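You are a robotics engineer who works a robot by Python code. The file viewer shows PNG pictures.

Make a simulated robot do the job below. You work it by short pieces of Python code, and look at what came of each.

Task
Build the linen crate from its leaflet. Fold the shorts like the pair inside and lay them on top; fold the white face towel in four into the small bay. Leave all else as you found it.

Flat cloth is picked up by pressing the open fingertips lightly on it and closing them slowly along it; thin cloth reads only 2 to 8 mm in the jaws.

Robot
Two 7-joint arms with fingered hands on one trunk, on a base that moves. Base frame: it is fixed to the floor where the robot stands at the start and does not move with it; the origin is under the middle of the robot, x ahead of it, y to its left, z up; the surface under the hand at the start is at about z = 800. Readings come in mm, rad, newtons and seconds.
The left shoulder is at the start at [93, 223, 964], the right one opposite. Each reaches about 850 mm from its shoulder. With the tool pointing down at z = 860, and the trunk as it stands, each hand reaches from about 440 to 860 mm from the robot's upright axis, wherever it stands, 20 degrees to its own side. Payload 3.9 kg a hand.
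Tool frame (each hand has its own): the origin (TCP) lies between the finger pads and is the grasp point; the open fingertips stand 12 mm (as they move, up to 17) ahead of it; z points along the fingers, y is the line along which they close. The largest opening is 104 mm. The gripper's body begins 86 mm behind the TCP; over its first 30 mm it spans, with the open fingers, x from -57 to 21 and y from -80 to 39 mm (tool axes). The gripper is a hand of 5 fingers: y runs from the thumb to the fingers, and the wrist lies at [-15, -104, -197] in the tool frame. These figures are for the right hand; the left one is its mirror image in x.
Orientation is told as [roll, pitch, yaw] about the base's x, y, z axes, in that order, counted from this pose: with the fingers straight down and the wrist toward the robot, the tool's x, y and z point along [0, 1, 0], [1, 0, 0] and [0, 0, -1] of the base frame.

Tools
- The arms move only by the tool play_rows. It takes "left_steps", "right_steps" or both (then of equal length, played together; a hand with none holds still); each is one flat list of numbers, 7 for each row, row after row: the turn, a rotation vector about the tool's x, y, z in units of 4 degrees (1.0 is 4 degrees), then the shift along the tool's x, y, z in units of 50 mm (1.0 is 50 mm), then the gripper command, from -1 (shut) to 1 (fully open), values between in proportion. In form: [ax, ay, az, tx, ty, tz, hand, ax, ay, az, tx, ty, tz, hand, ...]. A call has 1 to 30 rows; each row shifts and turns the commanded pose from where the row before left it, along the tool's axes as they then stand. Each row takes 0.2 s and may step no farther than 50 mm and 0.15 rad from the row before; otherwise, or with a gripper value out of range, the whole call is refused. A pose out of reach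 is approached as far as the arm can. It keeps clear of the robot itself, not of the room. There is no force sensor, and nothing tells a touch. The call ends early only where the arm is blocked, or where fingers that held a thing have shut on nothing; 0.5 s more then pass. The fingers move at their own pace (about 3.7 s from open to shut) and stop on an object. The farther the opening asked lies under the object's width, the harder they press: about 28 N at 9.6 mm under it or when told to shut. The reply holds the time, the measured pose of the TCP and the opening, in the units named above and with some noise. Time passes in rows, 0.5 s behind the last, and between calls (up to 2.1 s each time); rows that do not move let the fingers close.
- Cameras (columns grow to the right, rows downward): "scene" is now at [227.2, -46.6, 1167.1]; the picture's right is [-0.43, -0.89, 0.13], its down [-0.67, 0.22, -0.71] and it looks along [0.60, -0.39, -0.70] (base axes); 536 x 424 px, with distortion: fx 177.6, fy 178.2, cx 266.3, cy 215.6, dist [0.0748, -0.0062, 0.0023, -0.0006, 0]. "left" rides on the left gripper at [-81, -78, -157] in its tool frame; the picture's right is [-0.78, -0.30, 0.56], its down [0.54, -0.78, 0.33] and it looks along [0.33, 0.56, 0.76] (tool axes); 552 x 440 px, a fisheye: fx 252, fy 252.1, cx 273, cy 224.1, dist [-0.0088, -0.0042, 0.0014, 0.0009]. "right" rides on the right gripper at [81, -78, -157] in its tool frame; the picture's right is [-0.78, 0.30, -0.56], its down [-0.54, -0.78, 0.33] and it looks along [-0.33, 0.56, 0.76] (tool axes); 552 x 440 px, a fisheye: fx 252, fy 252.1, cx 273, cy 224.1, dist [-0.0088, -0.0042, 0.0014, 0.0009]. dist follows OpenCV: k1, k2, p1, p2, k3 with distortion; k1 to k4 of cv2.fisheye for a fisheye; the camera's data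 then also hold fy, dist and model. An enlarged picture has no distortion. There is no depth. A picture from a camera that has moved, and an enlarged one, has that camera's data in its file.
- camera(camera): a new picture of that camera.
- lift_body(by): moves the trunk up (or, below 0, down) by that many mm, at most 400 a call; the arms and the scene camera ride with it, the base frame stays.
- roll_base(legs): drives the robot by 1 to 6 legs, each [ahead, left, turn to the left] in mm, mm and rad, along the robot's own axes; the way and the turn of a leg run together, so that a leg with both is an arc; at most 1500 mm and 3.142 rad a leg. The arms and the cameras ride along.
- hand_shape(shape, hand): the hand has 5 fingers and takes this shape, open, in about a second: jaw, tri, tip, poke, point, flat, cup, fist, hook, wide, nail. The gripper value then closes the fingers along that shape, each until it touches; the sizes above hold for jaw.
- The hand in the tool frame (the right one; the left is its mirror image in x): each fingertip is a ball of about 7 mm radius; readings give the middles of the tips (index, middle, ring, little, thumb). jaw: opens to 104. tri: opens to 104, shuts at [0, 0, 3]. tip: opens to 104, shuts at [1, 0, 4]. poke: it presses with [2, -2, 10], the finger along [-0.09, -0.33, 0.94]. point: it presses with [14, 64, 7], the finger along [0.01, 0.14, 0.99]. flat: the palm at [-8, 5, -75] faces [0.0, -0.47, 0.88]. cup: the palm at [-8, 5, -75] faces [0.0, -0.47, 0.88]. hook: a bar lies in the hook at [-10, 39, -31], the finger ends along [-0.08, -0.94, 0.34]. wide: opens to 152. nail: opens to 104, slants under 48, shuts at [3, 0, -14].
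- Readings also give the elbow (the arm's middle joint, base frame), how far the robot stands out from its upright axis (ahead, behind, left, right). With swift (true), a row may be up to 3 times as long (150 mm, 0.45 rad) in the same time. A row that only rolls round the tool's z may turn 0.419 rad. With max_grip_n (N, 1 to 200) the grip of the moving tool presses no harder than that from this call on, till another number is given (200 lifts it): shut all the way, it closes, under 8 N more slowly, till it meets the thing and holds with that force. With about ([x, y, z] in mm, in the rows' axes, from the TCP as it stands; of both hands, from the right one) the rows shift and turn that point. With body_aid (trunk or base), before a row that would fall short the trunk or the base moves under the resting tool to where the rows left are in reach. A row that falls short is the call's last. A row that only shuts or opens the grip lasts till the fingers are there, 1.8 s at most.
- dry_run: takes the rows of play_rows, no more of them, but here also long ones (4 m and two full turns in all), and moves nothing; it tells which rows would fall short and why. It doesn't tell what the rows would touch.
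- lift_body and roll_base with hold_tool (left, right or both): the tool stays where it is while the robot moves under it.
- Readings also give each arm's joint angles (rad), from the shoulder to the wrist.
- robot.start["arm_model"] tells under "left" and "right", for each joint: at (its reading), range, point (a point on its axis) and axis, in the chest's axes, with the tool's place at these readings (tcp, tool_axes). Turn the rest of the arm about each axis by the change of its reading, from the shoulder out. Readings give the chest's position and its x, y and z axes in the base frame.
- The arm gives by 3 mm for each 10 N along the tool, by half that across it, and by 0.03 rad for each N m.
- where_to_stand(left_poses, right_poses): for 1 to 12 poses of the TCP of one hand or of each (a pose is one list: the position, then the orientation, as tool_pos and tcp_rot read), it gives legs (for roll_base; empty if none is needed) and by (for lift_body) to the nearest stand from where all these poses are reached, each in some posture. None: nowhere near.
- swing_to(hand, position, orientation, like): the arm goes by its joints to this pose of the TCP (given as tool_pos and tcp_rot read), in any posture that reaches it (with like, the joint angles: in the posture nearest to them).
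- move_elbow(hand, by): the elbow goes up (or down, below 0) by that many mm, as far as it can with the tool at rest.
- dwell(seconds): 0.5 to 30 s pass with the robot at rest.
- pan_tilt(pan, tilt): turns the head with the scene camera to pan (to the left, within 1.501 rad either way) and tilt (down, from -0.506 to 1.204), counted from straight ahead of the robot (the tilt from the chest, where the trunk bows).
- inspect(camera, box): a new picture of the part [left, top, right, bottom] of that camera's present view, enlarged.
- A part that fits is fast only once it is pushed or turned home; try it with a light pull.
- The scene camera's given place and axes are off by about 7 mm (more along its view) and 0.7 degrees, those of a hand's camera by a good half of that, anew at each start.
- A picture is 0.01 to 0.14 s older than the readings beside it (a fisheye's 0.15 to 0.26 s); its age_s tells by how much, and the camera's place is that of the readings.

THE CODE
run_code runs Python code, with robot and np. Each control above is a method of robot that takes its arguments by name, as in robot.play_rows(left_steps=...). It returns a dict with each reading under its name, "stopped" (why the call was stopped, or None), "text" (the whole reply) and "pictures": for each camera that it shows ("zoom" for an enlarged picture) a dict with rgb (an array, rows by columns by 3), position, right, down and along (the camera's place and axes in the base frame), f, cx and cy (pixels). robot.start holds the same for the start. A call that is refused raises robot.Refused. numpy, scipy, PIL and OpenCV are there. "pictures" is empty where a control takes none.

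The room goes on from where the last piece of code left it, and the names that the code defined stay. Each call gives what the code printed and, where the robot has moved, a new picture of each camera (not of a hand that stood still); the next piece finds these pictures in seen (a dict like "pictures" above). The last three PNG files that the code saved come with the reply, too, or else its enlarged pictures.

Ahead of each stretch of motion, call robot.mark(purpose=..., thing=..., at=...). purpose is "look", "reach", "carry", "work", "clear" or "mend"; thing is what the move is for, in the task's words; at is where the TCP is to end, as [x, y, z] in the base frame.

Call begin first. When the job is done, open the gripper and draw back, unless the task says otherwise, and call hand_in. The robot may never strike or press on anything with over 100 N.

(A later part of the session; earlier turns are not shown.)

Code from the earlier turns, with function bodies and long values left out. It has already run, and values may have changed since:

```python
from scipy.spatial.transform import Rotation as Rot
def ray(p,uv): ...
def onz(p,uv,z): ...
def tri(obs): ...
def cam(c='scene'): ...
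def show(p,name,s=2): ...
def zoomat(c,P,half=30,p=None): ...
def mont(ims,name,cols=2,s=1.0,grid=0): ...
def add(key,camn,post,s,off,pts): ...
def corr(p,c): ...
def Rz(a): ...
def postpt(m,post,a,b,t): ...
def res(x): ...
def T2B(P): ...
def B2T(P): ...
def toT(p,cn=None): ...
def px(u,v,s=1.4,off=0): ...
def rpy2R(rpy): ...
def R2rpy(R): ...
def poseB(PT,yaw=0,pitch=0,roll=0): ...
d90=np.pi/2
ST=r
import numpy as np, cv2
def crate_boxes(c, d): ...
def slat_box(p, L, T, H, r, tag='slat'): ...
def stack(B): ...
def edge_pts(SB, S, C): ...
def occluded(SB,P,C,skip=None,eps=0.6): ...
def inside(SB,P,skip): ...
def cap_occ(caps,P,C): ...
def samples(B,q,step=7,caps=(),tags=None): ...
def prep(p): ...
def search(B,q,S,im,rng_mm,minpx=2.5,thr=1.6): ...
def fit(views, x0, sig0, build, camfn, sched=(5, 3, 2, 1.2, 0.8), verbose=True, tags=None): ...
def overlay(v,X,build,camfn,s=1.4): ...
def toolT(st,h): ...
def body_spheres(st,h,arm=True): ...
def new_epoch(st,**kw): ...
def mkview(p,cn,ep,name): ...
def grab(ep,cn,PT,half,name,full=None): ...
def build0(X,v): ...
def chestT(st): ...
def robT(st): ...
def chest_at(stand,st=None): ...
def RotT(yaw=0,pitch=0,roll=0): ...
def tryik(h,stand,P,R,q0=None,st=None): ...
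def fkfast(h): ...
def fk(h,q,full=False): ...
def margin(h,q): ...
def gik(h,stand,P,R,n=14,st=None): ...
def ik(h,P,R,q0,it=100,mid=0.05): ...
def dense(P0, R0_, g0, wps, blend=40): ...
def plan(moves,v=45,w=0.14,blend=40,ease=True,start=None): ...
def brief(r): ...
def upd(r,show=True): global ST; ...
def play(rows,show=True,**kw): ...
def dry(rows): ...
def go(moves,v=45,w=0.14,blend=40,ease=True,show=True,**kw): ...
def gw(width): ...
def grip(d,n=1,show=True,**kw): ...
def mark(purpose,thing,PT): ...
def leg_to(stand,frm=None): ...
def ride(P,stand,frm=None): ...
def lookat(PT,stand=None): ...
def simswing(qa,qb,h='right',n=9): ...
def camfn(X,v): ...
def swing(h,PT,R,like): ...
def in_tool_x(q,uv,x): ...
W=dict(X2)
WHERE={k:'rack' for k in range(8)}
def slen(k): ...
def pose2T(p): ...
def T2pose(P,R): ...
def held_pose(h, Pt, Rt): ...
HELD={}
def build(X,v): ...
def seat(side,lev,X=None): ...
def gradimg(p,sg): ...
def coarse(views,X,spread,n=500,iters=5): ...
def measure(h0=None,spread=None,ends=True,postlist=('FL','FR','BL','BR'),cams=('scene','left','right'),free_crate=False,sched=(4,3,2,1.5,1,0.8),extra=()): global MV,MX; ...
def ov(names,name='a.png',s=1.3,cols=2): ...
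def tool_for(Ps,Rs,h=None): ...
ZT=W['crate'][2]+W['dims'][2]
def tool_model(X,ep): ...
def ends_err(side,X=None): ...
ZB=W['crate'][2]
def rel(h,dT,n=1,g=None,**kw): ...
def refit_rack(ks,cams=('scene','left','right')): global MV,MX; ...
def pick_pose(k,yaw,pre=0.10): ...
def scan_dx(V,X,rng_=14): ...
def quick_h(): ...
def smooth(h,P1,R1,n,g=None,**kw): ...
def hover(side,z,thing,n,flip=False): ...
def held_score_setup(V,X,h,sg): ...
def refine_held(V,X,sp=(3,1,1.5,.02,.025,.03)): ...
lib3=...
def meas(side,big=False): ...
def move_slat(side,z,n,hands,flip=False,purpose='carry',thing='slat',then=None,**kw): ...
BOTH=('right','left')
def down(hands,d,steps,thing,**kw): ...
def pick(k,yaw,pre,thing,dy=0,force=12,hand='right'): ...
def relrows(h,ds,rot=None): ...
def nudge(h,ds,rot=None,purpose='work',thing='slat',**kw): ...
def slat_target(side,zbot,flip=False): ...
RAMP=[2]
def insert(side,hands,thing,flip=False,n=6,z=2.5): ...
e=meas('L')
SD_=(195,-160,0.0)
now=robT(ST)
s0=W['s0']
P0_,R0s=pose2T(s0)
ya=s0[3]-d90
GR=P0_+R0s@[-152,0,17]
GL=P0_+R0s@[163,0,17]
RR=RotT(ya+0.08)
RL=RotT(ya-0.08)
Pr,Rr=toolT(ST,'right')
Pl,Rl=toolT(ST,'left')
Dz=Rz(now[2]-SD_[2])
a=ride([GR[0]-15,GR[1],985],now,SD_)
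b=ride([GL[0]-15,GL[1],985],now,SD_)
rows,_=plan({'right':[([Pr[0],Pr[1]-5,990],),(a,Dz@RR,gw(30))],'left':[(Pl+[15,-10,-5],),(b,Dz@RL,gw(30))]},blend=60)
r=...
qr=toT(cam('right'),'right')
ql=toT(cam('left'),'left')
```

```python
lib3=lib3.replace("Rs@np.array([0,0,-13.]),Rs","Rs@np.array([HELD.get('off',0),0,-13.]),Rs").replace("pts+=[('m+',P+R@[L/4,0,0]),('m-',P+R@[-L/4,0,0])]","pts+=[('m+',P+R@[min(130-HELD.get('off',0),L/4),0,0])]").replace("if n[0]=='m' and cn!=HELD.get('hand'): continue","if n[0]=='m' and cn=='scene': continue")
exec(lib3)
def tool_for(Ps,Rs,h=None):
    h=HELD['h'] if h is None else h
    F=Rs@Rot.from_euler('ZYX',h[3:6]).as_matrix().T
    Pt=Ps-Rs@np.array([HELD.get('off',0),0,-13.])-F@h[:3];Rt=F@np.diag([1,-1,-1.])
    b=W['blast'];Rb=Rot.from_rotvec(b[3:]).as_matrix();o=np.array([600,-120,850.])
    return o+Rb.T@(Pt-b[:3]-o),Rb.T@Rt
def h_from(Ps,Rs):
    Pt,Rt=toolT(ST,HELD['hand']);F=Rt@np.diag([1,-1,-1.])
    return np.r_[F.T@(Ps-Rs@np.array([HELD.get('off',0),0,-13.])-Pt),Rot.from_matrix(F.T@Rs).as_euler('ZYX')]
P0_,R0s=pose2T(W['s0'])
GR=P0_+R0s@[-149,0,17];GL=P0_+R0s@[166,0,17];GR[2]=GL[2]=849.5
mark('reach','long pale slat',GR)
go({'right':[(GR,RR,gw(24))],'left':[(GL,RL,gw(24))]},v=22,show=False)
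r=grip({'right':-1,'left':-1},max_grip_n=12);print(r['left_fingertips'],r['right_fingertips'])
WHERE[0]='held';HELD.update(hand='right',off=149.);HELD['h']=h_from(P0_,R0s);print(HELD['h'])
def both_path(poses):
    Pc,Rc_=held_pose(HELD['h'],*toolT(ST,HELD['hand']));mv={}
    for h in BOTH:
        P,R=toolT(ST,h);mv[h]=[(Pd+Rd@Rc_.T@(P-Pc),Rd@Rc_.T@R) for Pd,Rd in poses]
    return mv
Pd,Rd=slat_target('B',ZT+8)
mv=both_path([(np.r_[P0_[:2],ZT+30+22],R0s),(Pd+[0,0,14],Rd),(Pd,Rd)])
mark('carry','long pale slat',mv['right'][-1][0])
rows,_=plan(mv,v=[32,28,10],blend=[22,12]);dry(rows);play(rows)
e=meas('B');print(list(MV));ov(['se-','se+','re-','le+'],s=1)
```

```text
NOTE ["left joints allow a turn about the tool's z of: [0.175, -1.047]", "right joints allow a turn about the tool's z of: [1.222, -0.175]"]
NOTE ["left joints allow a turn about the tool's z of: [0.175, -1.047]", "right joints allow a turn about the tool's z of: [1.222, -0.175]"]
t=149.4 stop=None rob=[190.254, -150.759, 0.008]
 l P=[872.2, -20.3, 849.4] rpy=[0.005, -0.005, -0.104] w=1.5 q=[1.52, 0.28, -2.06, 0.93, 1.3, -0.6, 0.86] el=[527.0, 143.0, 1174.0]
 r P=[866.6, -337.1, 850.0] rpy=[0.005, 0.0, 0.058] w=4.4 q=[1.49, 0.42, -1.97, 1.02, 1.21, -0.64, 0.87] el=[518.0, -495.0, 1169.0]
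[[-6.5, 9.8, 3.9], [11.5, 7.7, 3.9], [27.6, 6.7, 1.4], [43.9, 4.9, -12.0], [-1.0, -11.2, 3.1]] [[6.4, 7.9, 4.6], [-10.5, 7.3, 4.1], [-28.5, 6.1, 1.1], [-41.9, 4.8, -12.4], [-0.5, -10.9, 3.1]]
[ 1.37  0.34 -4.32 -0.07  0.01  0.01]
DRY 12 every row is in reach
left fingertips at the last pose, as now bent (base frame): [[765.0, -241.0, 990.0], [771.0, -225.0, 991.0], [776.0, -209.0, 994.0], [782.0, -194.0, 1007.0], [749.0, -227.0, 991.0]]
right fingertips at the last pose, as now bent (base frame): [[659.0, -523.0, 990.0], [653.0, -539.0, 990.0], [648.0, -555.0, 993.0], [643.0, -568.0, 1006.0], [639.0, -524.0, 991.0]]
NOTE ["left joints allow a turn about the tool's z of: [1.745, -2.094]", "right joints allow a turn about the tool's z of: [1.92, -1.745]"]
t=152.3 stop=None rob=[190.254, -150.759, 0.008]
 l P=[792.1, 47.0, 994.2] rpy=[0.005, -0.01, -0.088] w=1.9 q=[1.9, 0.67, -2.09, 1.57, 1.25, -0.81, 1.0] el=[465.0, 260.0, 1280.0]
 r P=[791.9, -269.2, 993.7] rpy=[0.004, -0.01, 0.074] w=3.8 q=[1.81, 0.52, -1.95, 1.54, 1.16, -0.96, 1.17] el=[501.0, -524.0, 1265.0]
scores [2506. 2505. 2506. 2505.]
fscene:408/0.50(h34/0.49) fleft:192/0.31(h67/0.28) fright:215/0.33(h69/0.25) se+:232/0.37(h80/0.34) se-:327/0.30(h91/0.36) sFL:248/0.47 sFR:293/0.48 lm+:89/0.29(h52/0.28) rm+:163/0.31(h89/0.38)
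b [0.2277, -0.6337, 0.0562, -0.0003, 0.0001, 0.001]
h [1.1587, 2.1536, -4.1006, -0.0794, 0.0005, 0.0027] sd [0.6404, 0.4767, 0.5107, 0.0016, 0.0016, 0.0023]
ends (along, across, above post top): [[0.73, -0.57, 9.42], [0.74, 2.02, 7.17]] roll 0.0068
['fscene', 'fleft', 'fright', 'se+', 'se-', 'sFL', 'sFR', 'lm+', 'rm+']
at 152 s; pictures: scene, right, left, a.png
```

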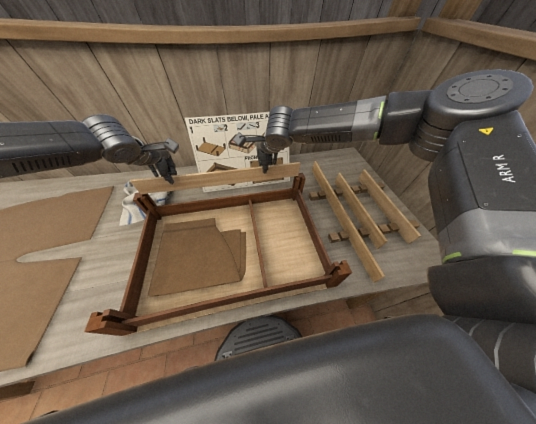

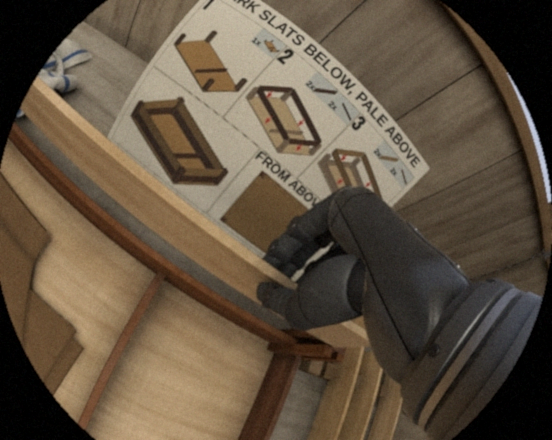

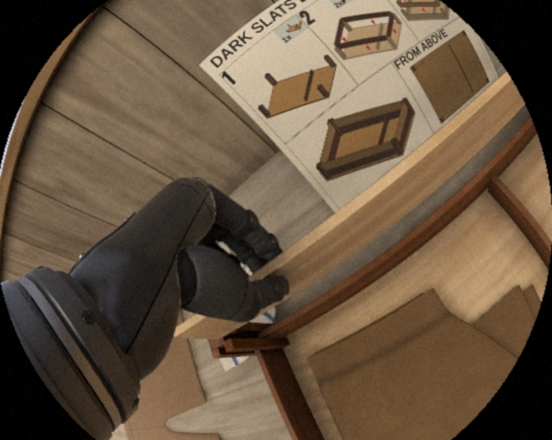

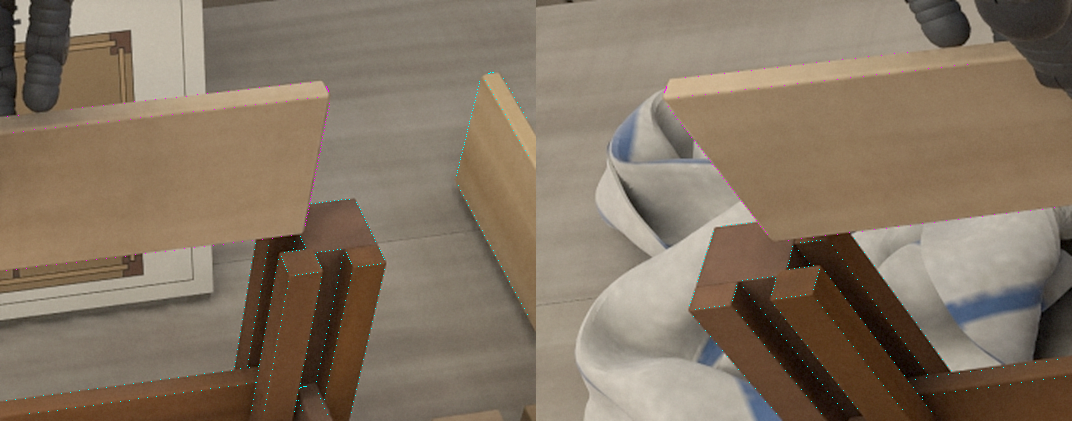

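```python
move_slat('B',ZT+2,2,BOTH,purpose='work',thing='long pale slat',then=[-2,-3,-4]);e=meas('B');ov(['se-','se+'],s=1)
```

```text
NOTE ["left joints allow a turn about the tool's z of: [1.745, -2.094]", "right joints allow a turn about the tool's z of: [1.92, -1.745]"]
153.6 None [('right', 3.8, [793.7, -269.4, 978.8]), ('left', 1.5, [792.7, 46.0, 977.9])]
scores [2604. 2603. 2604. 2603.]
fscene:402/0.54(h34/0.73) fleft:181/0.30(h67/0.33) fright:204/0.32(h69/0.14) se+:232/0.38(h75/0.40) se-:344/0.33(h88/0.41) sFL:245/0.50 sFR:298/0.56 lm+:91/0.36(h53/0.30) rm+:163/0.42(h86/0.30)
b [0.1822, 0.0062, 0.3589, -0.0004, -0.0002, 0.0013]
h [0.0091, 1.592, -4.2743, -0.0774, 0.0002, -0.003] sd [0.6649, 0.4879, 0.535, 0.0017, 0.0017, 0.0024]
ends (along, across, above post top): [[0.07, -0.03, -6.14], [0.08, -1.57, -7.23]] roll 0.01
at 154 s; pictures: scene, right, left, a.png
```

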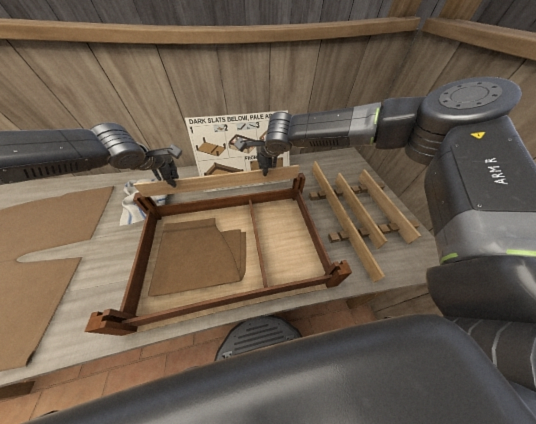

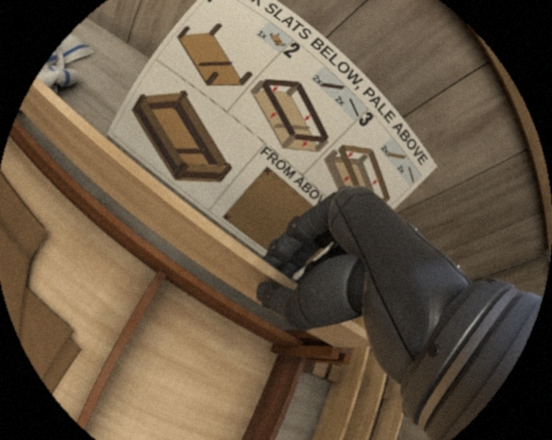

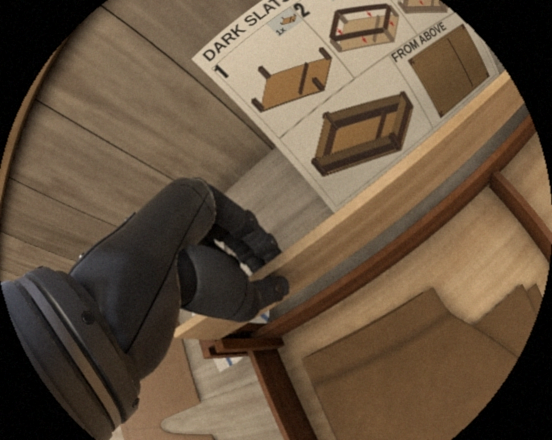

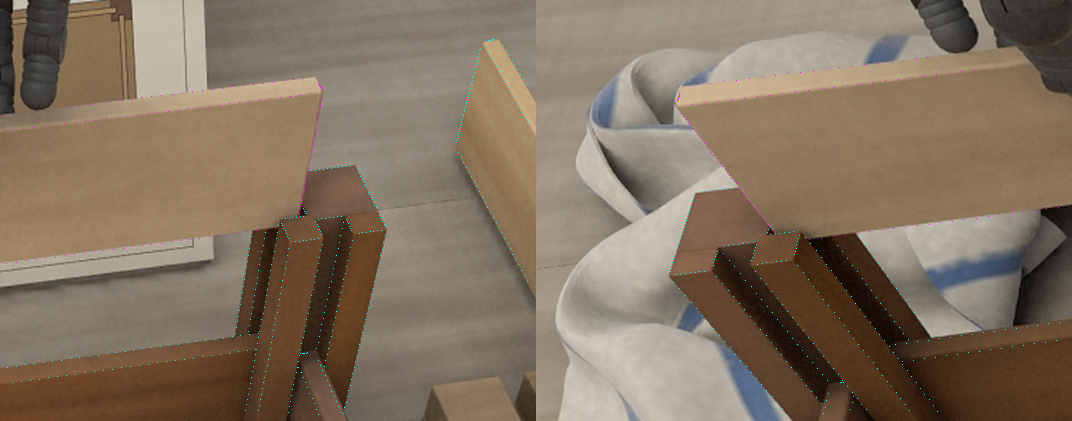

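```python
down(BOTH,60,[6,13,15,13,8,5],'long pale slat')
e=meas('B');print('above base',e[:,2]+ZT-ZB)
assert (e[:,2]+ZT-ZB).max()<63.5
mark('clear','long pale slat',[790,-269,990])
grip({'right':gw(22),'left':gw(22)},show=False);WHERE[0]=('B',1);HELD['off']=0
Pr,Rr=toolT(ST,'right');Pl,Rl=toolT(ST,'left')
G,Rg=pick_pose(6,-d90,0.05);print(G)
mark('reach','short pale slat',G+[0,0,40])
rows,_=plan({'right':[([Pr[0]-8,Pr[1],1000],),([G[0],G[1],975],Rg,gw(22)),(G+[0,0,40],)],
             'left':[([Pl[0]-8,Pl[1],1000],),([670,150,1095],RotT(-1.1),gw(60)),([668,153,1096],)]},blend=[45,50])
play(rows)
refit_rack([6])
```

```text
NOTE ["left joints allow a turn about the tool's z of: [0.349, -2.094]", "right joints allow a turn about the tool's z of: [1.745, -0.524]"]
155.1 None [('right', 3.1, [792.9, -269.2, 921.8]), ('left', 1.7, [792.2, 46.1, 920.9])]
scores [2603. 2601. 2602. 2601.]
fscene:381/0.51(h25/0.38) fleft:124/0.17(h67/0.15) fright:141/0.23(h70/0.17) se+:236/0.22(h48/0.36) se-:307/0.54(h58/0.39) sFL:239/0.33 sFR:309/0.48 lm+:71/0.44(h52/0.39) rm+:117/0.27(h87/0.29)
b [0.18, -0.9944, -0.062, -0.0001, 0.0004, 0.0011]
h [1.151, 2.5096, -3.6403, -0.0789, 0.0018, -0.0009] sd [0.9276, 0.5236, 0.6464, 0.0021, 0.0025, 0.0028]
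ends (along, across, above post top): [[0.25, 1.03, -62.69], [0.25, 0.41, -64.33]] roll 0.0101
above base [62.18 60.54]
NOTE ["left joints allow a turn about the tool's z of: [0.349, -2.094]", "right joints allow a turn about the tool's z of: [1.745, -0.524]"]
[ 670.93 -758.    858.66]
NOTE ["left joints allow a turn about the tool's z of: [2.094, -3.665]", "right joints allow a turn about the tool's z of: [1.047, -1.222]"]
t=160.4 stop=None rob=[190.254, -150.759, 0.008]
 l P=[667.8, 152.6, 1095.3] rpy=[-0.002, 0.0, -1.1] w=59.0 q=[1.97, 1.15, -1.81, 1.59, 2.15, -1.18, -0.74] el=[351.0, 359.0, 1258.0]
 r P=[671.9, -759.1, 899.2] rpy=[-0.002, -0.002, -1.513] w=20.8 q=[1.7, 1.13, -2.12, 1.29, 1.07, -1.28, 1.87] el=[371.0, -667.0, 1214.0]
b [-0.328, -0.487, -0.715, -0.0, -0.0, -0.001]
1 [671.629, -555.943, 841.192, -0.0, -0.001, -0.018]
3 [671.868, -631.129, 841.109, 0.0, -0.001, 0.387]
6 [672.469, -757.57, 841.669, 0.002, -0.001, 0.132]
at 160 s; pictures: scene, right, left, 867_zoom.png, 869_zoom.png, 870_zoom.png
```

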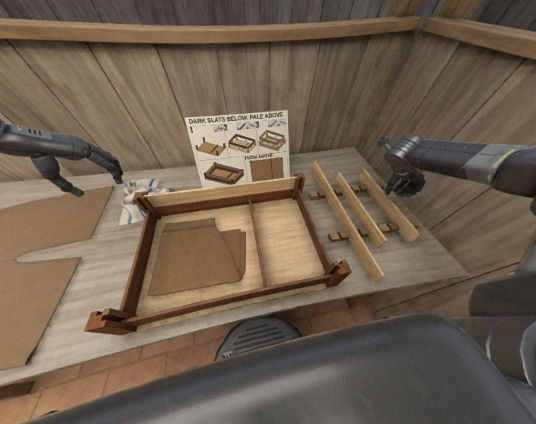

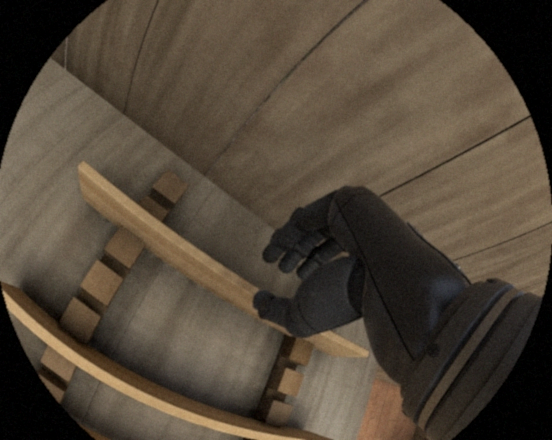

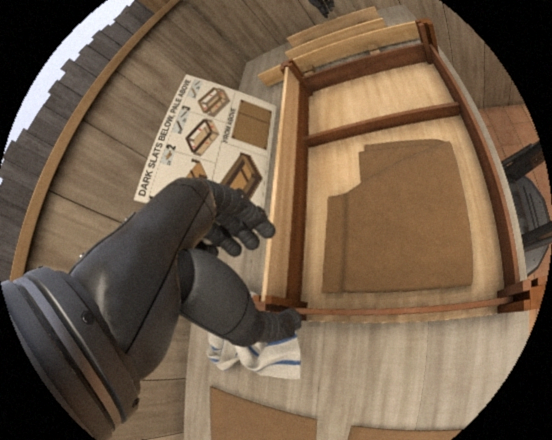

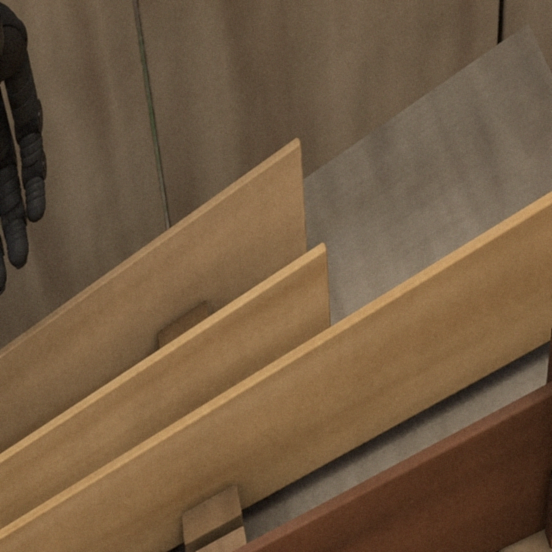

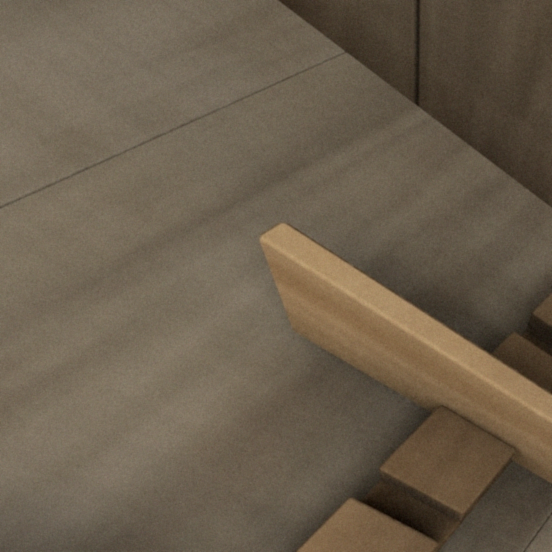

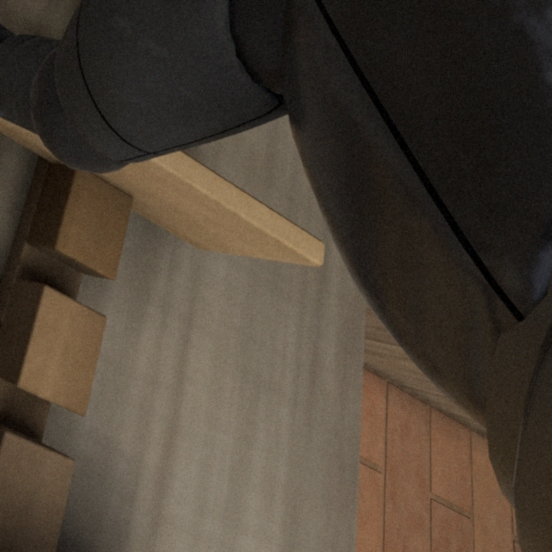

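```python
W['s3']=np.array([671.808,-638.292,840.961,0.001,-0.001,0.111])
def pick(k,yaw,pre,thing,dy=0,force=12,hand='right',lean=0):
    G,Rg=pick_pose(k,yaw,pre);G=G+[0,dy,0];Rg=Rot.from_rotvec([lean,0,0]).as_matrix()@Rg
    mark('reach',thing,G)
    go({hand:[(G,Rg)]},v=22,show=False)
    r=grip({hand:-1},max_grip_n=force,show=False);print(r['time'],r['stopped'],r[hand+'_width'],r[hand+'_fingertips'])
    WHERE[k]='held';HELD.update(hand=hand,off=0,h=np.array([-1,1,-4,-0.105,0.01,0.02]))
pick(6,-d90,0.05,'short pale slat',lean=0.09)
P,R=toolT(ST,'right')
Ph,Rh=tool_for(*slat_target('R',ZT+12))
mark('carry','short pale slat',Ph)
RAMP[0]=3
rows,_=plan({'right':[(P+[0,-4,70],),(P+[0,0,158],),(Ph+[0,-10,16],Rh),(Ph,)]},v=[24,40,40,12],blend=[0,60,14]);RAMP[0]=2
play(rows);print(ST['right_fingertips'])
e=meas('R',True);ov(['se-','re+'],s=1)
```

```text
NOTE ["right joints allow a turn about the tool's z of: [0.873, -1.047]"]
NOTE ["right joints allow a turn about the tool's z of: [0.873, -1.047]"]
163.4 None 1.7 [[6.3, 6.5, 4.2], [-11.5, 6.3, 2.6], [-28.5, 4.3, 0.7], [-43.3, 1.6, -11.8], [0.0, -13.4, 2.7]]
NOTE ["right joints allow a turn about the tool's z of: [0.349, -5.411]"]
t=168.2 stop=None rob=[190.254, -150.759, 0.008]
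 l P=[668.2, 154.2, 1095.0] rpy=[-0.003, -0.002, -1.1] w=59.0 q=[1.97, 1.15, -1.8, 1.58, 2.15, -1.18, -0.74] el=[351.0, 359.0, 1258.0]
 r P=[603.8, -415.6, 997.6] rpy=[0.003, -0.017, -1.468] w=1.5 q=[1.94, 0.7, -2.04, 2.02, 1.44, -1.85, 2.71] el=[463.0, -575.0, 1288.0]
[[6.3, 6.5, 4.2], [-11.5, 6.3, 2.6], [-26.7, 3.0, 1.2], [-43.3, 1.6, -11.8], [0.0, -13.4, 2.7]]
scores [2097. 2082. 2083. 2078.]
fscene:350/0.46(h20/0.32) fleft:442/0.54(h26/0.42) fright:320/0.37(h53/0.24) se+:137/0.37(h12/0.51) se-:290/0.39(h46/0.40) sFL:241/0.50 sBL:248/0.39 le+:281/0.40(h41/0.17) le-:132/0.47(h13/0.53) lm+:194/0.37(h51/0.25) lFL:131/0.57 lBL:149/0.71 re+:250/0.39(h46/0.19) rm+:236/0.56(h95/0.53)
b [-0.203, 0.0598, -0.2132, -0.0005, 0.0002, -0.0004]
h [0.055, -1.0841, -5.8214, -0.1181, 0.0188, 0.112] sd [0.4786, 0.4025, 0.3915, 0.0012, 0.0016, 0.0024]
ends (along, across, above post top): [[1.45, -0.11, 7.45], [1.54, 6.11, 12.52]] roll -0.095
at 168 s; pictures: scene, right, a.png
```

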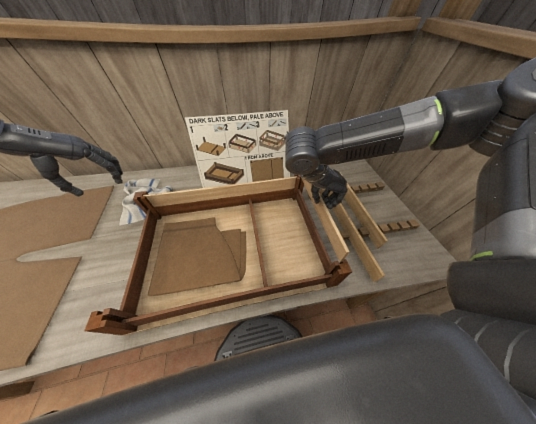

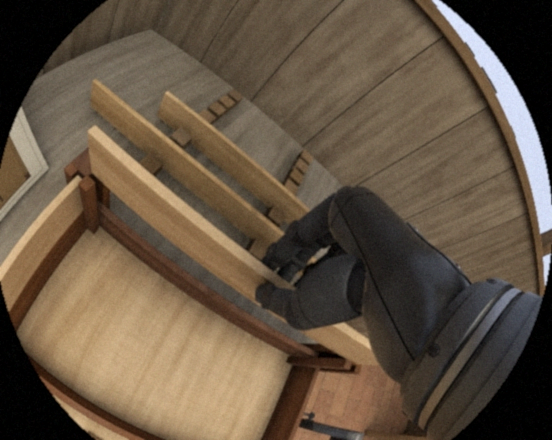

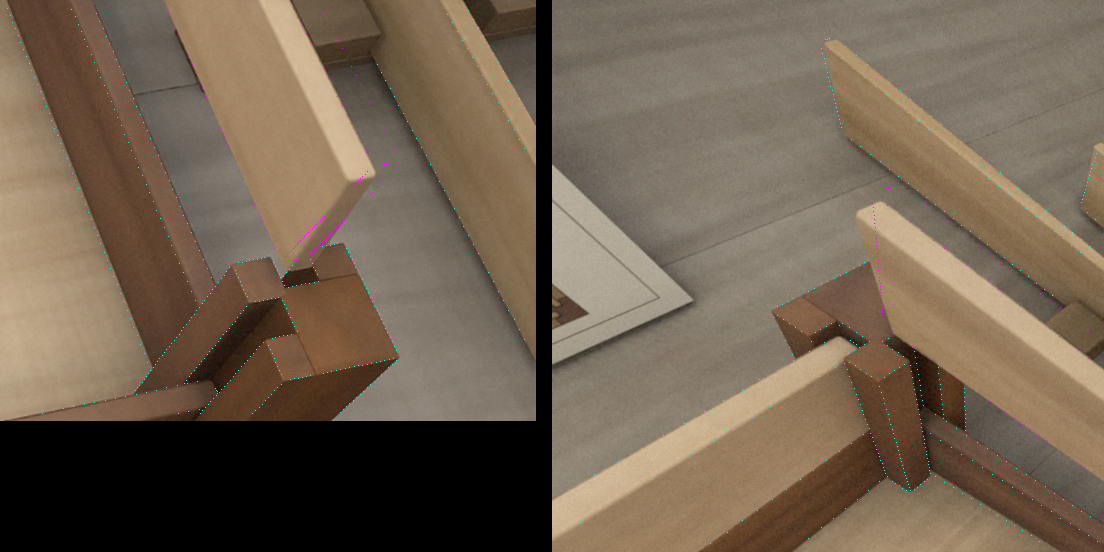

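```python
HELD['h']=np.array([-1,3.5,-4,-0.115,0.02,0.0]);e=meas('R');ov(['se-','re+'],s=1)
```

```text
scores [3001. 2999. 3001. 2999.]
fscene:348/0.45(h21/0.31) fleft:441/0.49(h27/0.37) fright:325/0.32(h58/0.22) se+:139/0.52(h10/0.85) se-:339/0.45(h92/0.52) sFL:245/0.49 sBL:250/0.45 le+:295/0.46(h68/0.52) le-:137/0.47(h18/0.68) lm+:211/0.51(h79/0.54) lFL:131/0.60 lBL:150/0.68 re+:280/0.40(h62/0.30) rm+:238/0.50(h106/0.41)
b [-0.2197, 0.0673, -0.2053, -0.0005, 0.0002, -0.0002]
h [-2.3129, 4.7446, -6.2114, -0.1172, 0.0183, -0.0344] sd [0.4595, 0.3968, 0.3869, 0.001, 0.0013, 0.002]
ends (along, across, above post top): [[-1.54, -0.63, 6.9], [-1.46, 5.2, 11.81]] roll 0.0512
at 168 s; pictures: a.png
```

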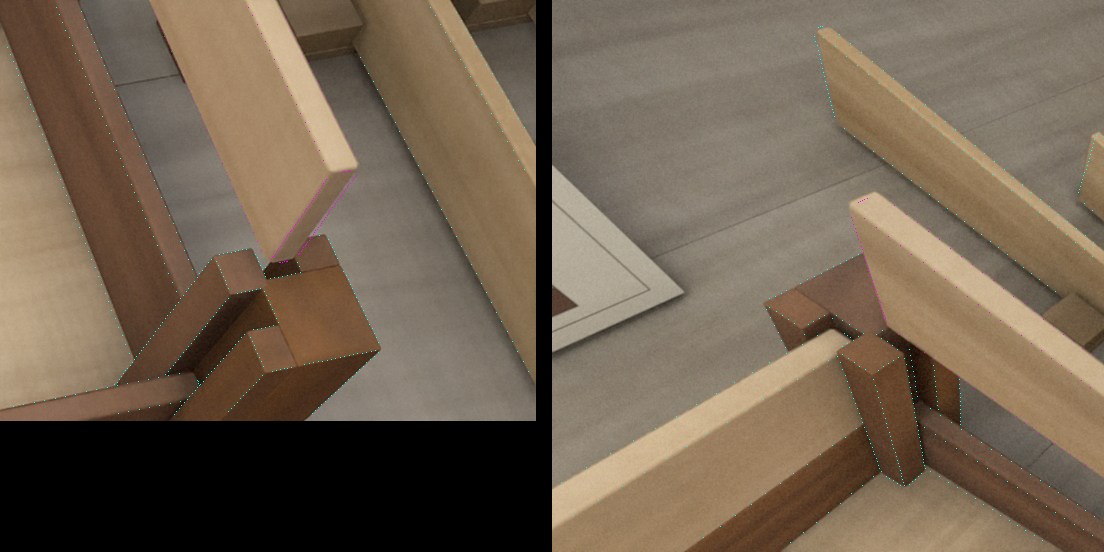

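```python
e=insert('R',('right',),'short pale slat',n=7,z=2.5);ov(['se-','re+'],s=1)
```

```text
NOTE ["right joints allow a turn about the tool's z of: [0.698, -5.411]"]
169.6 None [('right', 1.5, [604.1, -420.1, 990.9])]
scores [3132. 3132. 3132. 3132.]
fscene:349/0.46(h22/0.21) fleft:415/0.51(h26/0.61) fright:317/0.29(h58/0.13) se+:171/0.38(h23/0.30) se-:342/0.50(h89/0.63) sFL:244/0.48 sBL:255/0.46 le+:285/0.55(h69/0.68) le-:118/0.47(h18/0.53) lm+:195/0.61(h80/0.93) lFL:129/0.61 lBL:148/0.59 re+:279/0.40(h64/0.25) rm+:255/0.45(h106/0.33)
b [-0.1804, -0.0779, -0.2104, -0.001, 0.0003, -0.0009]
h [-1.8815, 4.5187, -6.4194, -0.1186, 0.0212, -0.0374] sd [0.4586, 0.3959, 0.3872, 0.001, 0.0012, 0.002]
ends (along, across, above post top): [[-0.31, 0.02, 2.59], [-0.31, -1.12, 2.76]] roll 0.0117
NOTE ["right joints allow a turn about the tool's z of: [0.349, -5.411]"]
170.6 None [('right', 1.5, [604.7, -420.4, 981.1])]
scores [3144. 3145. 3144. 3145.]
fscene:341/0.44(h22/0.22) fleft:420/0.54(h30/0.53) fright:313/0.30(h58/0.16) se+:154/0.42(h20/2.05) se-:346/0.38(h89/0.58) sFL:243/0.56 sBL:252/0.48 le+:297/0.56(h67/0.62) le-:119/0.41(h18/0.68) lm+:213/0.64(h78/0.80) lFL:130/0.59 lBL:149/0.78 re+:274/0.54(h64/0.43) rm+:231/0.45(h106/0.37)
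b [-0.0303, -0.2869, -0.0455, -0.001, 0.0, -0.0009]
h [-2.2951, 5.5198, -4.0053, -0.1184, 0.0207, -0.0422] sd [0.4588, 0.3985, 0.3921, 0.001, 0.0013, 0.002]
ends (along, across, above post top): [[0.16, -0.75, -3.66], [0.17, 1.39, -5.23]] roll -0.0
at 171 s; pictures: scene, right, a.png
```

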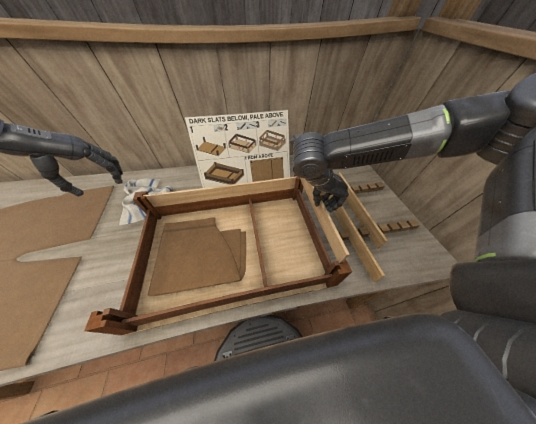

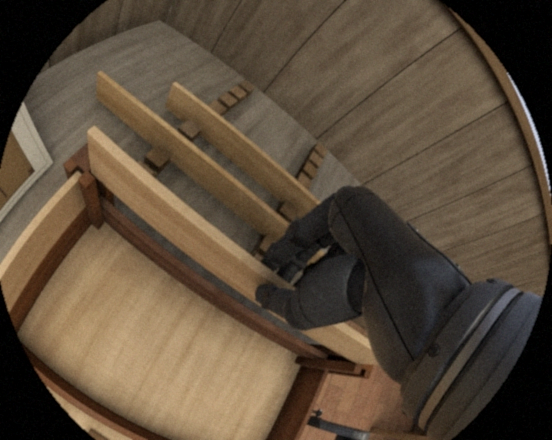

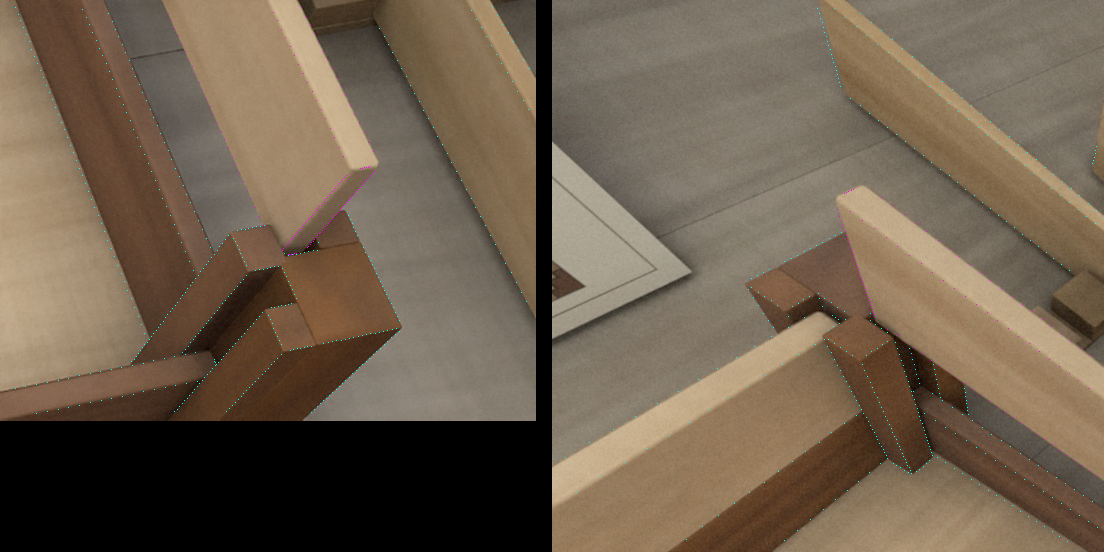

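```python
move_slat('R',ZB+60-1.5,6,('right',),purpose='work',thing='short pale slat');e=meas('R');print('above base',e[:,2]+ZT-ZB)
assert (e[:,2]+ZT-ZB).max()<63.5
mark('clear','short pale slat',[603,-420,980])
grip({'right':gw(22)},show=False);WHERE[6]=('R',1)
Pr,Rr=toolT(ST,'right')
W['s1']=np.array([671.8,-556.1,841.2,-0.001,0,-0.014])
G,Rg=pick_pose(1,-d90,0.06);print(G)
mark('reach','last long pale slat',G+[0,0,35])
go({'right':[([Pr[0],Pr[1],985],),([G[0],G[1],975],Rg),(G+[0,0,35],)]},blend=[30,45])
refit_rack([1,3])
```

```text
NOTE ["right joints allow a turn about the tool's z of: [0.349, -1.92]"]
172.2 None [('right', 2.1, [605.4, -420.2, 922.7])]
scores [2621. 2621. 2621. 2622.]
fscene:315/0.48(h15/0.26) fleft:442/0.58(h24/0.42) fright:286/0.38(h48/0.24) se-:323/0.39(h36/0.44) sFL:242/0.37 sBL:220/0.22 le+:363/0.44(h56/0.16) le-:118/0.45(h12/0.29) lm+:282/0.39(h69/0.24) lFL:130/0.50 lBL:142/0.54 re+:231/0.48(h41/0.30) rm+:163/0.51(h106/0.43)
b [-0.5051, -0.5479, -0.092, -0.0002, -0.0002, -0.001]
h [-1.7228, 5.1981, -4.6183, -0.1233, 0.0243, -0.0538] sd [0.5153, 0.4133, 0.3896, 0.0013, 0.0016, 0.0019]
ends (along, across, above post top): [[0.64, -0.93, -63.92], [0.65, -0.32, -63.56]] roll 0.0129
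above base [60.95 61.31]
NOTE ["right joints allow a turn about the tool's z of: [0.349, -1.92]"]
[ 672.73 -555.29  858.2 ]
NOTE ["right joints allow a turn about the tool's z of: [1.396, -1.571]"]
t=176.9 stop=None rob=[190.254, -150.759, 0.008]
 l P=[668.1, 153.7, 1095.2] rpy=[-0.003, -0.002, -1.1] w=59.0 q=[2.0, 1.14, -1.84, 1.58, 2.16, -1.18, -0.74] el=[351.0, 359.0, 1259.0]
 r P=[672.8, -554.7, 892.8] rpy=[-0.002, 0.005, -1.508] w=23.1 q=[1.73, 0.88, -2.13, 1.65, 1.14, -1.55, 2.36] el=[435.0, -620.0, 1224.0]
b [-0.461, -0.791, -0.41, -0.001, -0.001, -0.001]
1 [671.897, -556.383, 840.871, 0.0, -0.002, -0.012]
3 [673.013, -638.393, 841.104, 0.001, -0.001, 0.139]
at 177 s; pictures: scene, right, 969_zoom.png, 970_zoom.png, 971_zoom.png
```

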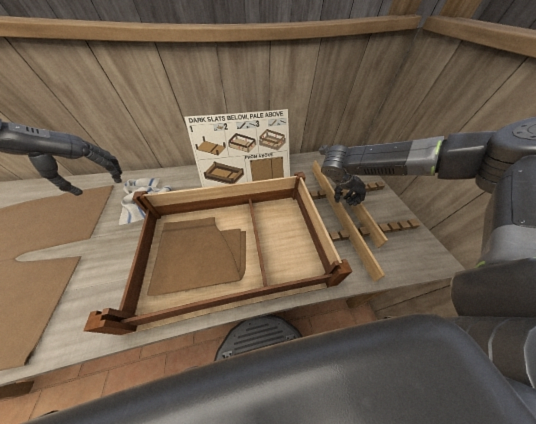

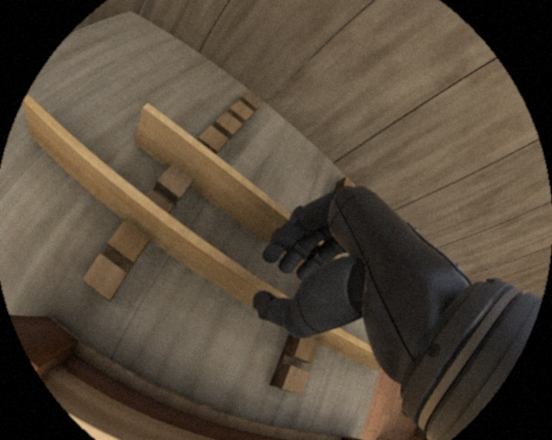

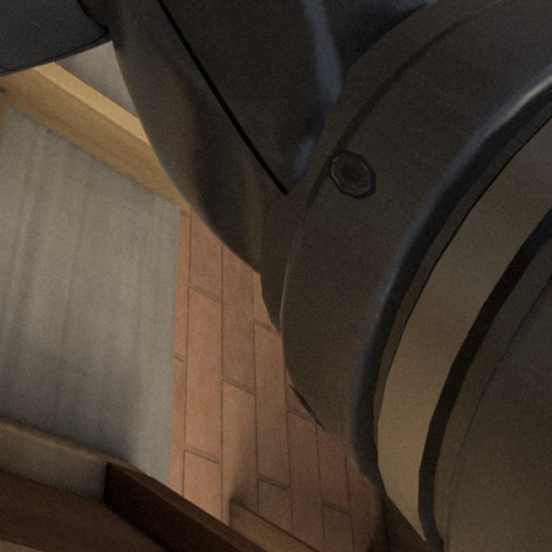

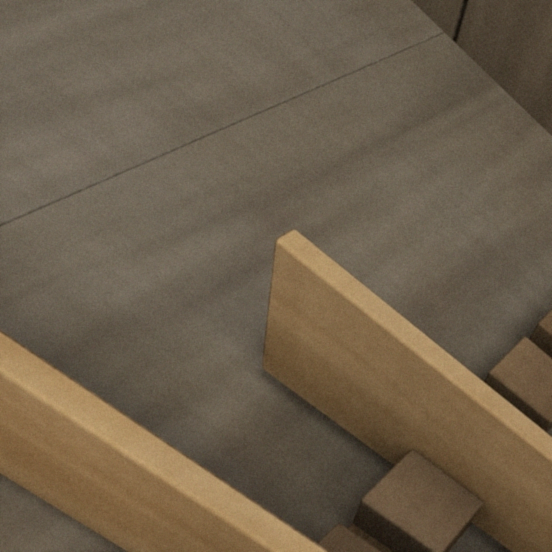

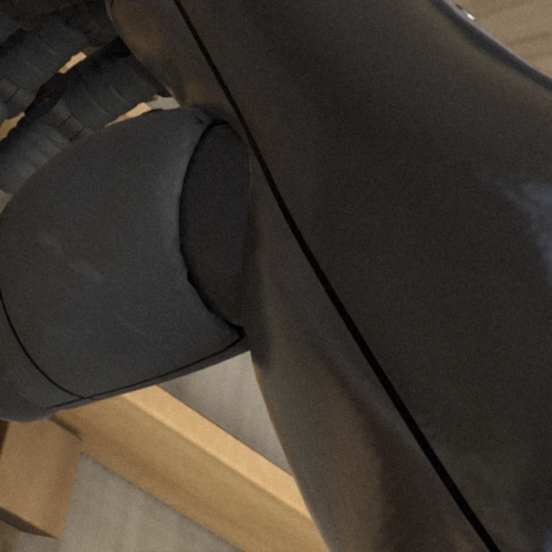

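```python
pick(1,-d90,0.06,'last long pale slat')
HELD['h']=np.array([-1,1.5,-4.3,-0.11,0.01,0.02])
SE_=(75,-200,0.08);P,R=toolT(ST,'right');now=robT(ST)
Ph,Rh=tool_for(*slat_target('F',ZT+24))
Pn=ride(Ph,now,SE_);Rn=Rz(now[2]-SE_[2])@Rh
mark('carry','last long pale slat',Ph)
RAMP[0]=5
rows,_=plan({'right':[(P+[0,0,70],),(P+[0,0,162],),(Pn,Rn)]},v=[34,40,42],w=0.11,blend=[0,50]);RAMP[0]=2
dry(rows);r=play(rows);print(ST['right_fingertips'])
if not r['stopped']:
    upd(robot.roll_base(legs=[leg_to(SE_)]))
    print(quick_h());r=upd(robot.dwell(seconds=0.6),False);print(quick_h())
    e=meas('F',True);ov(['se-','se+','re+','le+'],s=1)
```

```text
NOTE ["right joints allow a turn about the tool's z of: [1.222, -1.571]"]
NOTE ["right joints allow a turn about the tool's z of: [1.222, -1.571]"]
180.1 None 3.1 [[5.7, 8.7, 3.8], [-10.8, 8.7, 3.8], [-27.9, 6.2, 1.2], [-42.8, 4.7, -12.1], [0.7, -11.4, 2.8]]
DRY 24 every row is in reach
right fingertips at the last pose, as now bent (base frame): [[477.0, -270.0, 1008.0], [472.0, -286.0, 1008.0], [465.0, -301.0, 1011.0], [459.0, -316.0, 1024.0], [457.0, -270.0, 1009.0]]
NOTE ["right joints allow a turn about the tool's z of: [1.222, -4.538]"]
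t=186.2 stop=None rob=[190.254, -150.759, 0.008]
 l P=[668.1, 154.5, 1095.0] rpy=[-0.003, -0.002, -1.1] w=59.0 q=[1.99, 1.14, -1.84, 1.59, 2.16, -1.17, -0.74] el=[351.0, 358.0, 1261.0]
 r P=[534.3, -95.1, 1012.0] rpy=[0.011, -0.018, 0.038] w=3.4 q=[1.9, 0.09, -1.8, 2.15, 1.12, -1.53, 2.08] el=[526.0, -389.0, 1302.0]
[[5.7, 9.1, 4.0], [-11.6, 6.6, 3.3], [-26.5, 5.0, 0.4], [-42.9, 4.2, -11.8], [0.7, -11.4, 2.8]]
t=188.1 stop=None rob=[79.612, -204.484, 0.078]
 l P=[529.5, 139.2, 1094.9] rpy=[-0.003, -0.002, -1.026] w=59.0 q=[1.99, 1.14, -1.84, 1.59, 2.16, -1.17, -0.74] el=[198.0, 318.0, 1261.0]
 r P=[414.2, -119.5, 1012.1] rpy=[0.01, -0.017, 0.111] w=3.4 q=[1.9, 0.09, -1.8, 2.14, 1.12, -1.53, 2.08] el=[427.0, -413.0, 1302.0]
[570.76  -0.13   0.02   0.  ]
[555.33  -0.13   0.02   0.  ]
scores [4923. 4930. 4923. 4931.]
fscene:166/0.43(h25/0.42) fleft:311/0.76(h66/0.78) fright:372/0.36(h71/0.19) se+:210/0.29(h90/0.33) se-:261/0.26(h99/0.23) sFL:250/0.33(h36/0.33) sFR:308/0.36(h85/0.27) sBL:106/0.20 le+:145/0.35(h43/0.54) lm+:110/0.39(h59/0.97) lFL:130/0.27(h38/0.56) lFR:68/0.68(h42/0.84) lBL:15/0.38 lBR:244/0.69 re+:171/0.49(h52/0.20) rm+:214/0.44(h93/0.33) rFL:223/0.39(h60/0.20) rBL:173/0.48
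b [-0.4039, -0.526, -0.2173, -0.0001, 0.0002, 0.0]
h [-0.1112, 1.6379, -8.6354, -0.1321, -0.0059, 0.0023] sd [0.4214, 0.3835, 0.3335, 0.0009, 0.0009, 0.0014]
ends (along, across, above post top): [[0.89, -7.11, 26.55], [1.1, 4.33, 16.29]] roll 0.0134
at 189 s; pictures: scene, right, left, a.png
```

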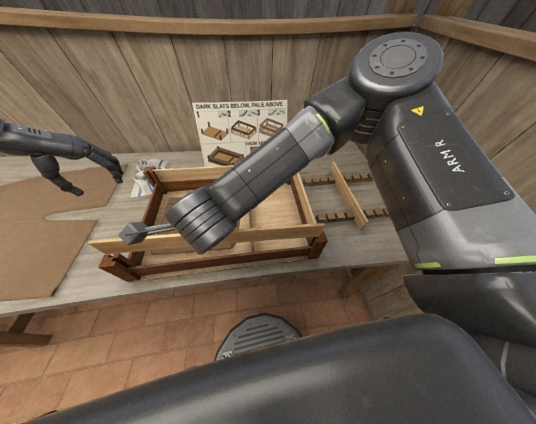

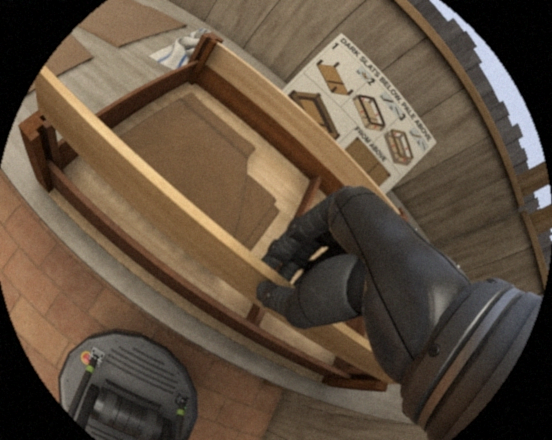

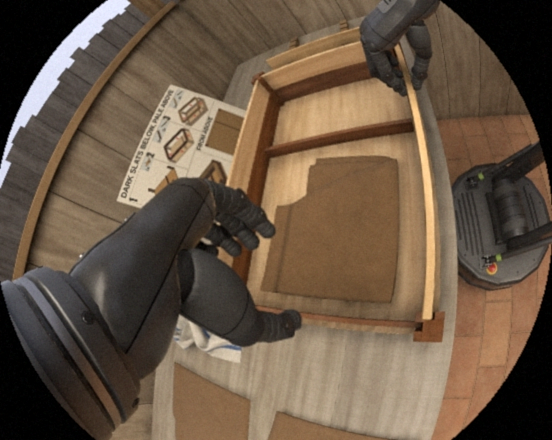

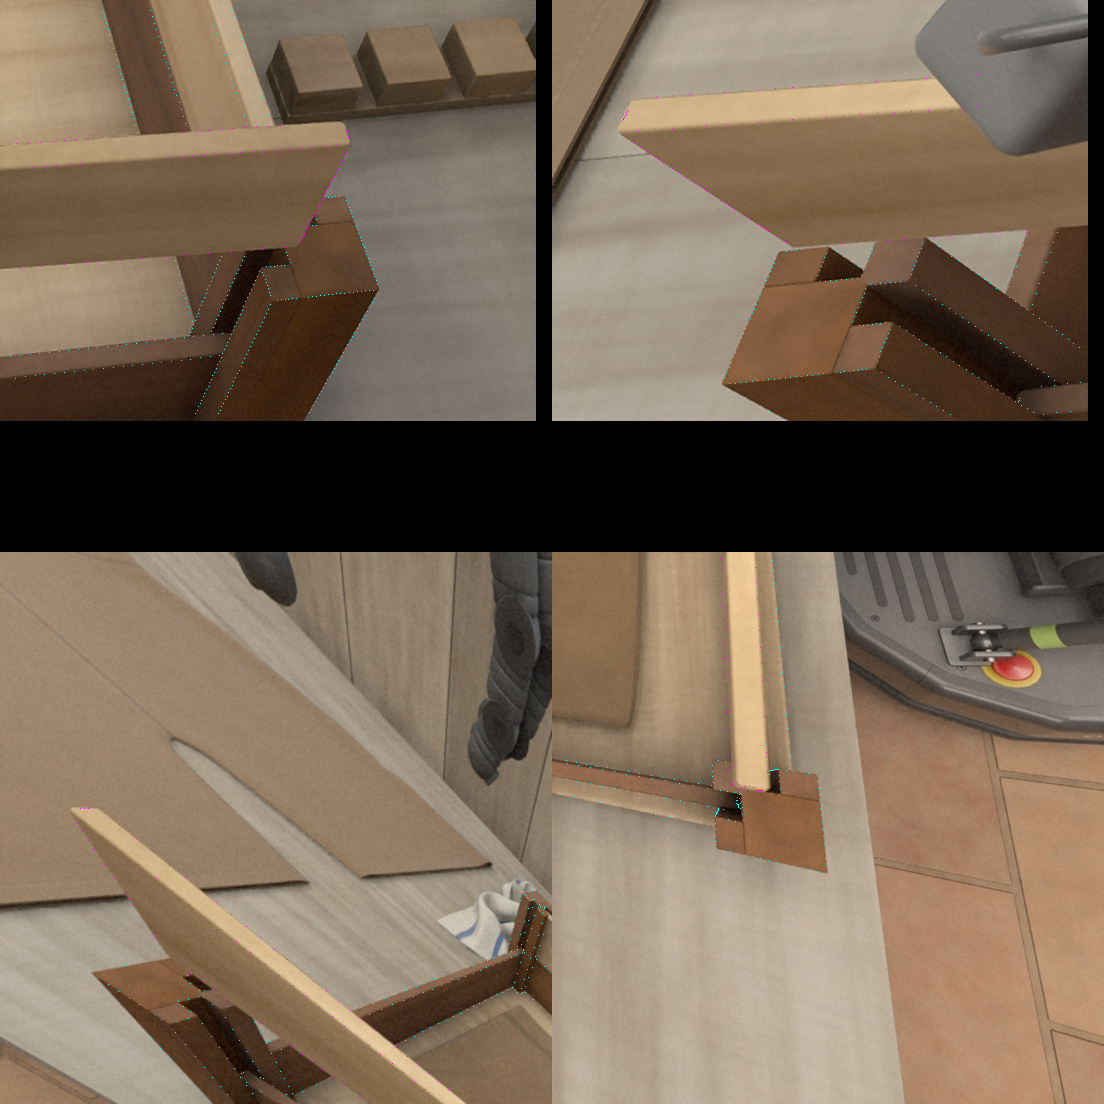

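```python
e=insert('F',('right',),'last long pale slat',n=9,z=3);ov(['se-','se+'],s=1)
```

```text
NOTE ["right joints allow a turn about the tool's z of: [1.222, -1.222]"]
190.8 None [('right', 3.1, [413.2, -119.3, 994.2])]
scores [3212. 3209. 3212. 3211.]
fscene:156/0.47(h24/0.49) fleft:331/0.68(h60/0.71) fright:364/0.44(h70/0.86) se+:207/0.44(h92/1.04) se-:276/0.34(h100/0.27) sBL:173/0.23 le+:146/0.40(h35/0.41) lm+:179/0.84(h75/0.62) lBL:18/0.45 lBR:243/0.97 re+:132/0.73(h28/1.85) rm+:187/0.58(h73/2.19) rBL:175/0.45
b [0.107, -0.4045, -0.2074, -0.0001, 0.0003, -0.0]
h [-1.2857, 1.7875, -9.8965, -0.1313, -0.0122, 0.0075] sd [0.459, 0.3965, 0.3897, 0.0011, 0.0014, 0.002]
ends (along, across, above post top): [[-0.76, 0.17, 3.21], [-0.75, -0.69, 1.22]] roll -0.0046
NOTE ["right joints allow a turn about the tool's z of: [1.222, -1.222]"]
191.8 None [('right', 2.1, [413.1, -118.4, 985.2])]
scores [3772. 3772. 3772. 3772.]
fscene:161/0.49(h24/0.38) fleft:334/0.69(h60/0.41) fright:362/0.32(h72/0.22) se+:222/0.41(h95/0.38) se-:292/0.34(h100/0.29) sBL:199/0.24 le+:161/0.45(h49/0.45) lm+:163/0.61(h65/0.39) lBL:19/0.66 lBR:246/0.71 re+:159/0.44(h53/0.26) rm+:205/0.37(h92/0.27) rBL:171/0.40
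b [-0.0181, -0.4261, 0.0447, 0.0001, 0.0001, 0.0002]
h [-0.4868, 1.6342, -8.6463, -0.1313, -0.0238, 0.0157] sd [0.4437, 0.3938, 0.3671, 0.001, 0.0013, 0.0015]
ends (along, across, above post top): [[1.4, 0.73, -0.95], [1.47, -0.26, -9.69]] roll -0.0127
at 192 s; pictures: scene, right, a.png
```

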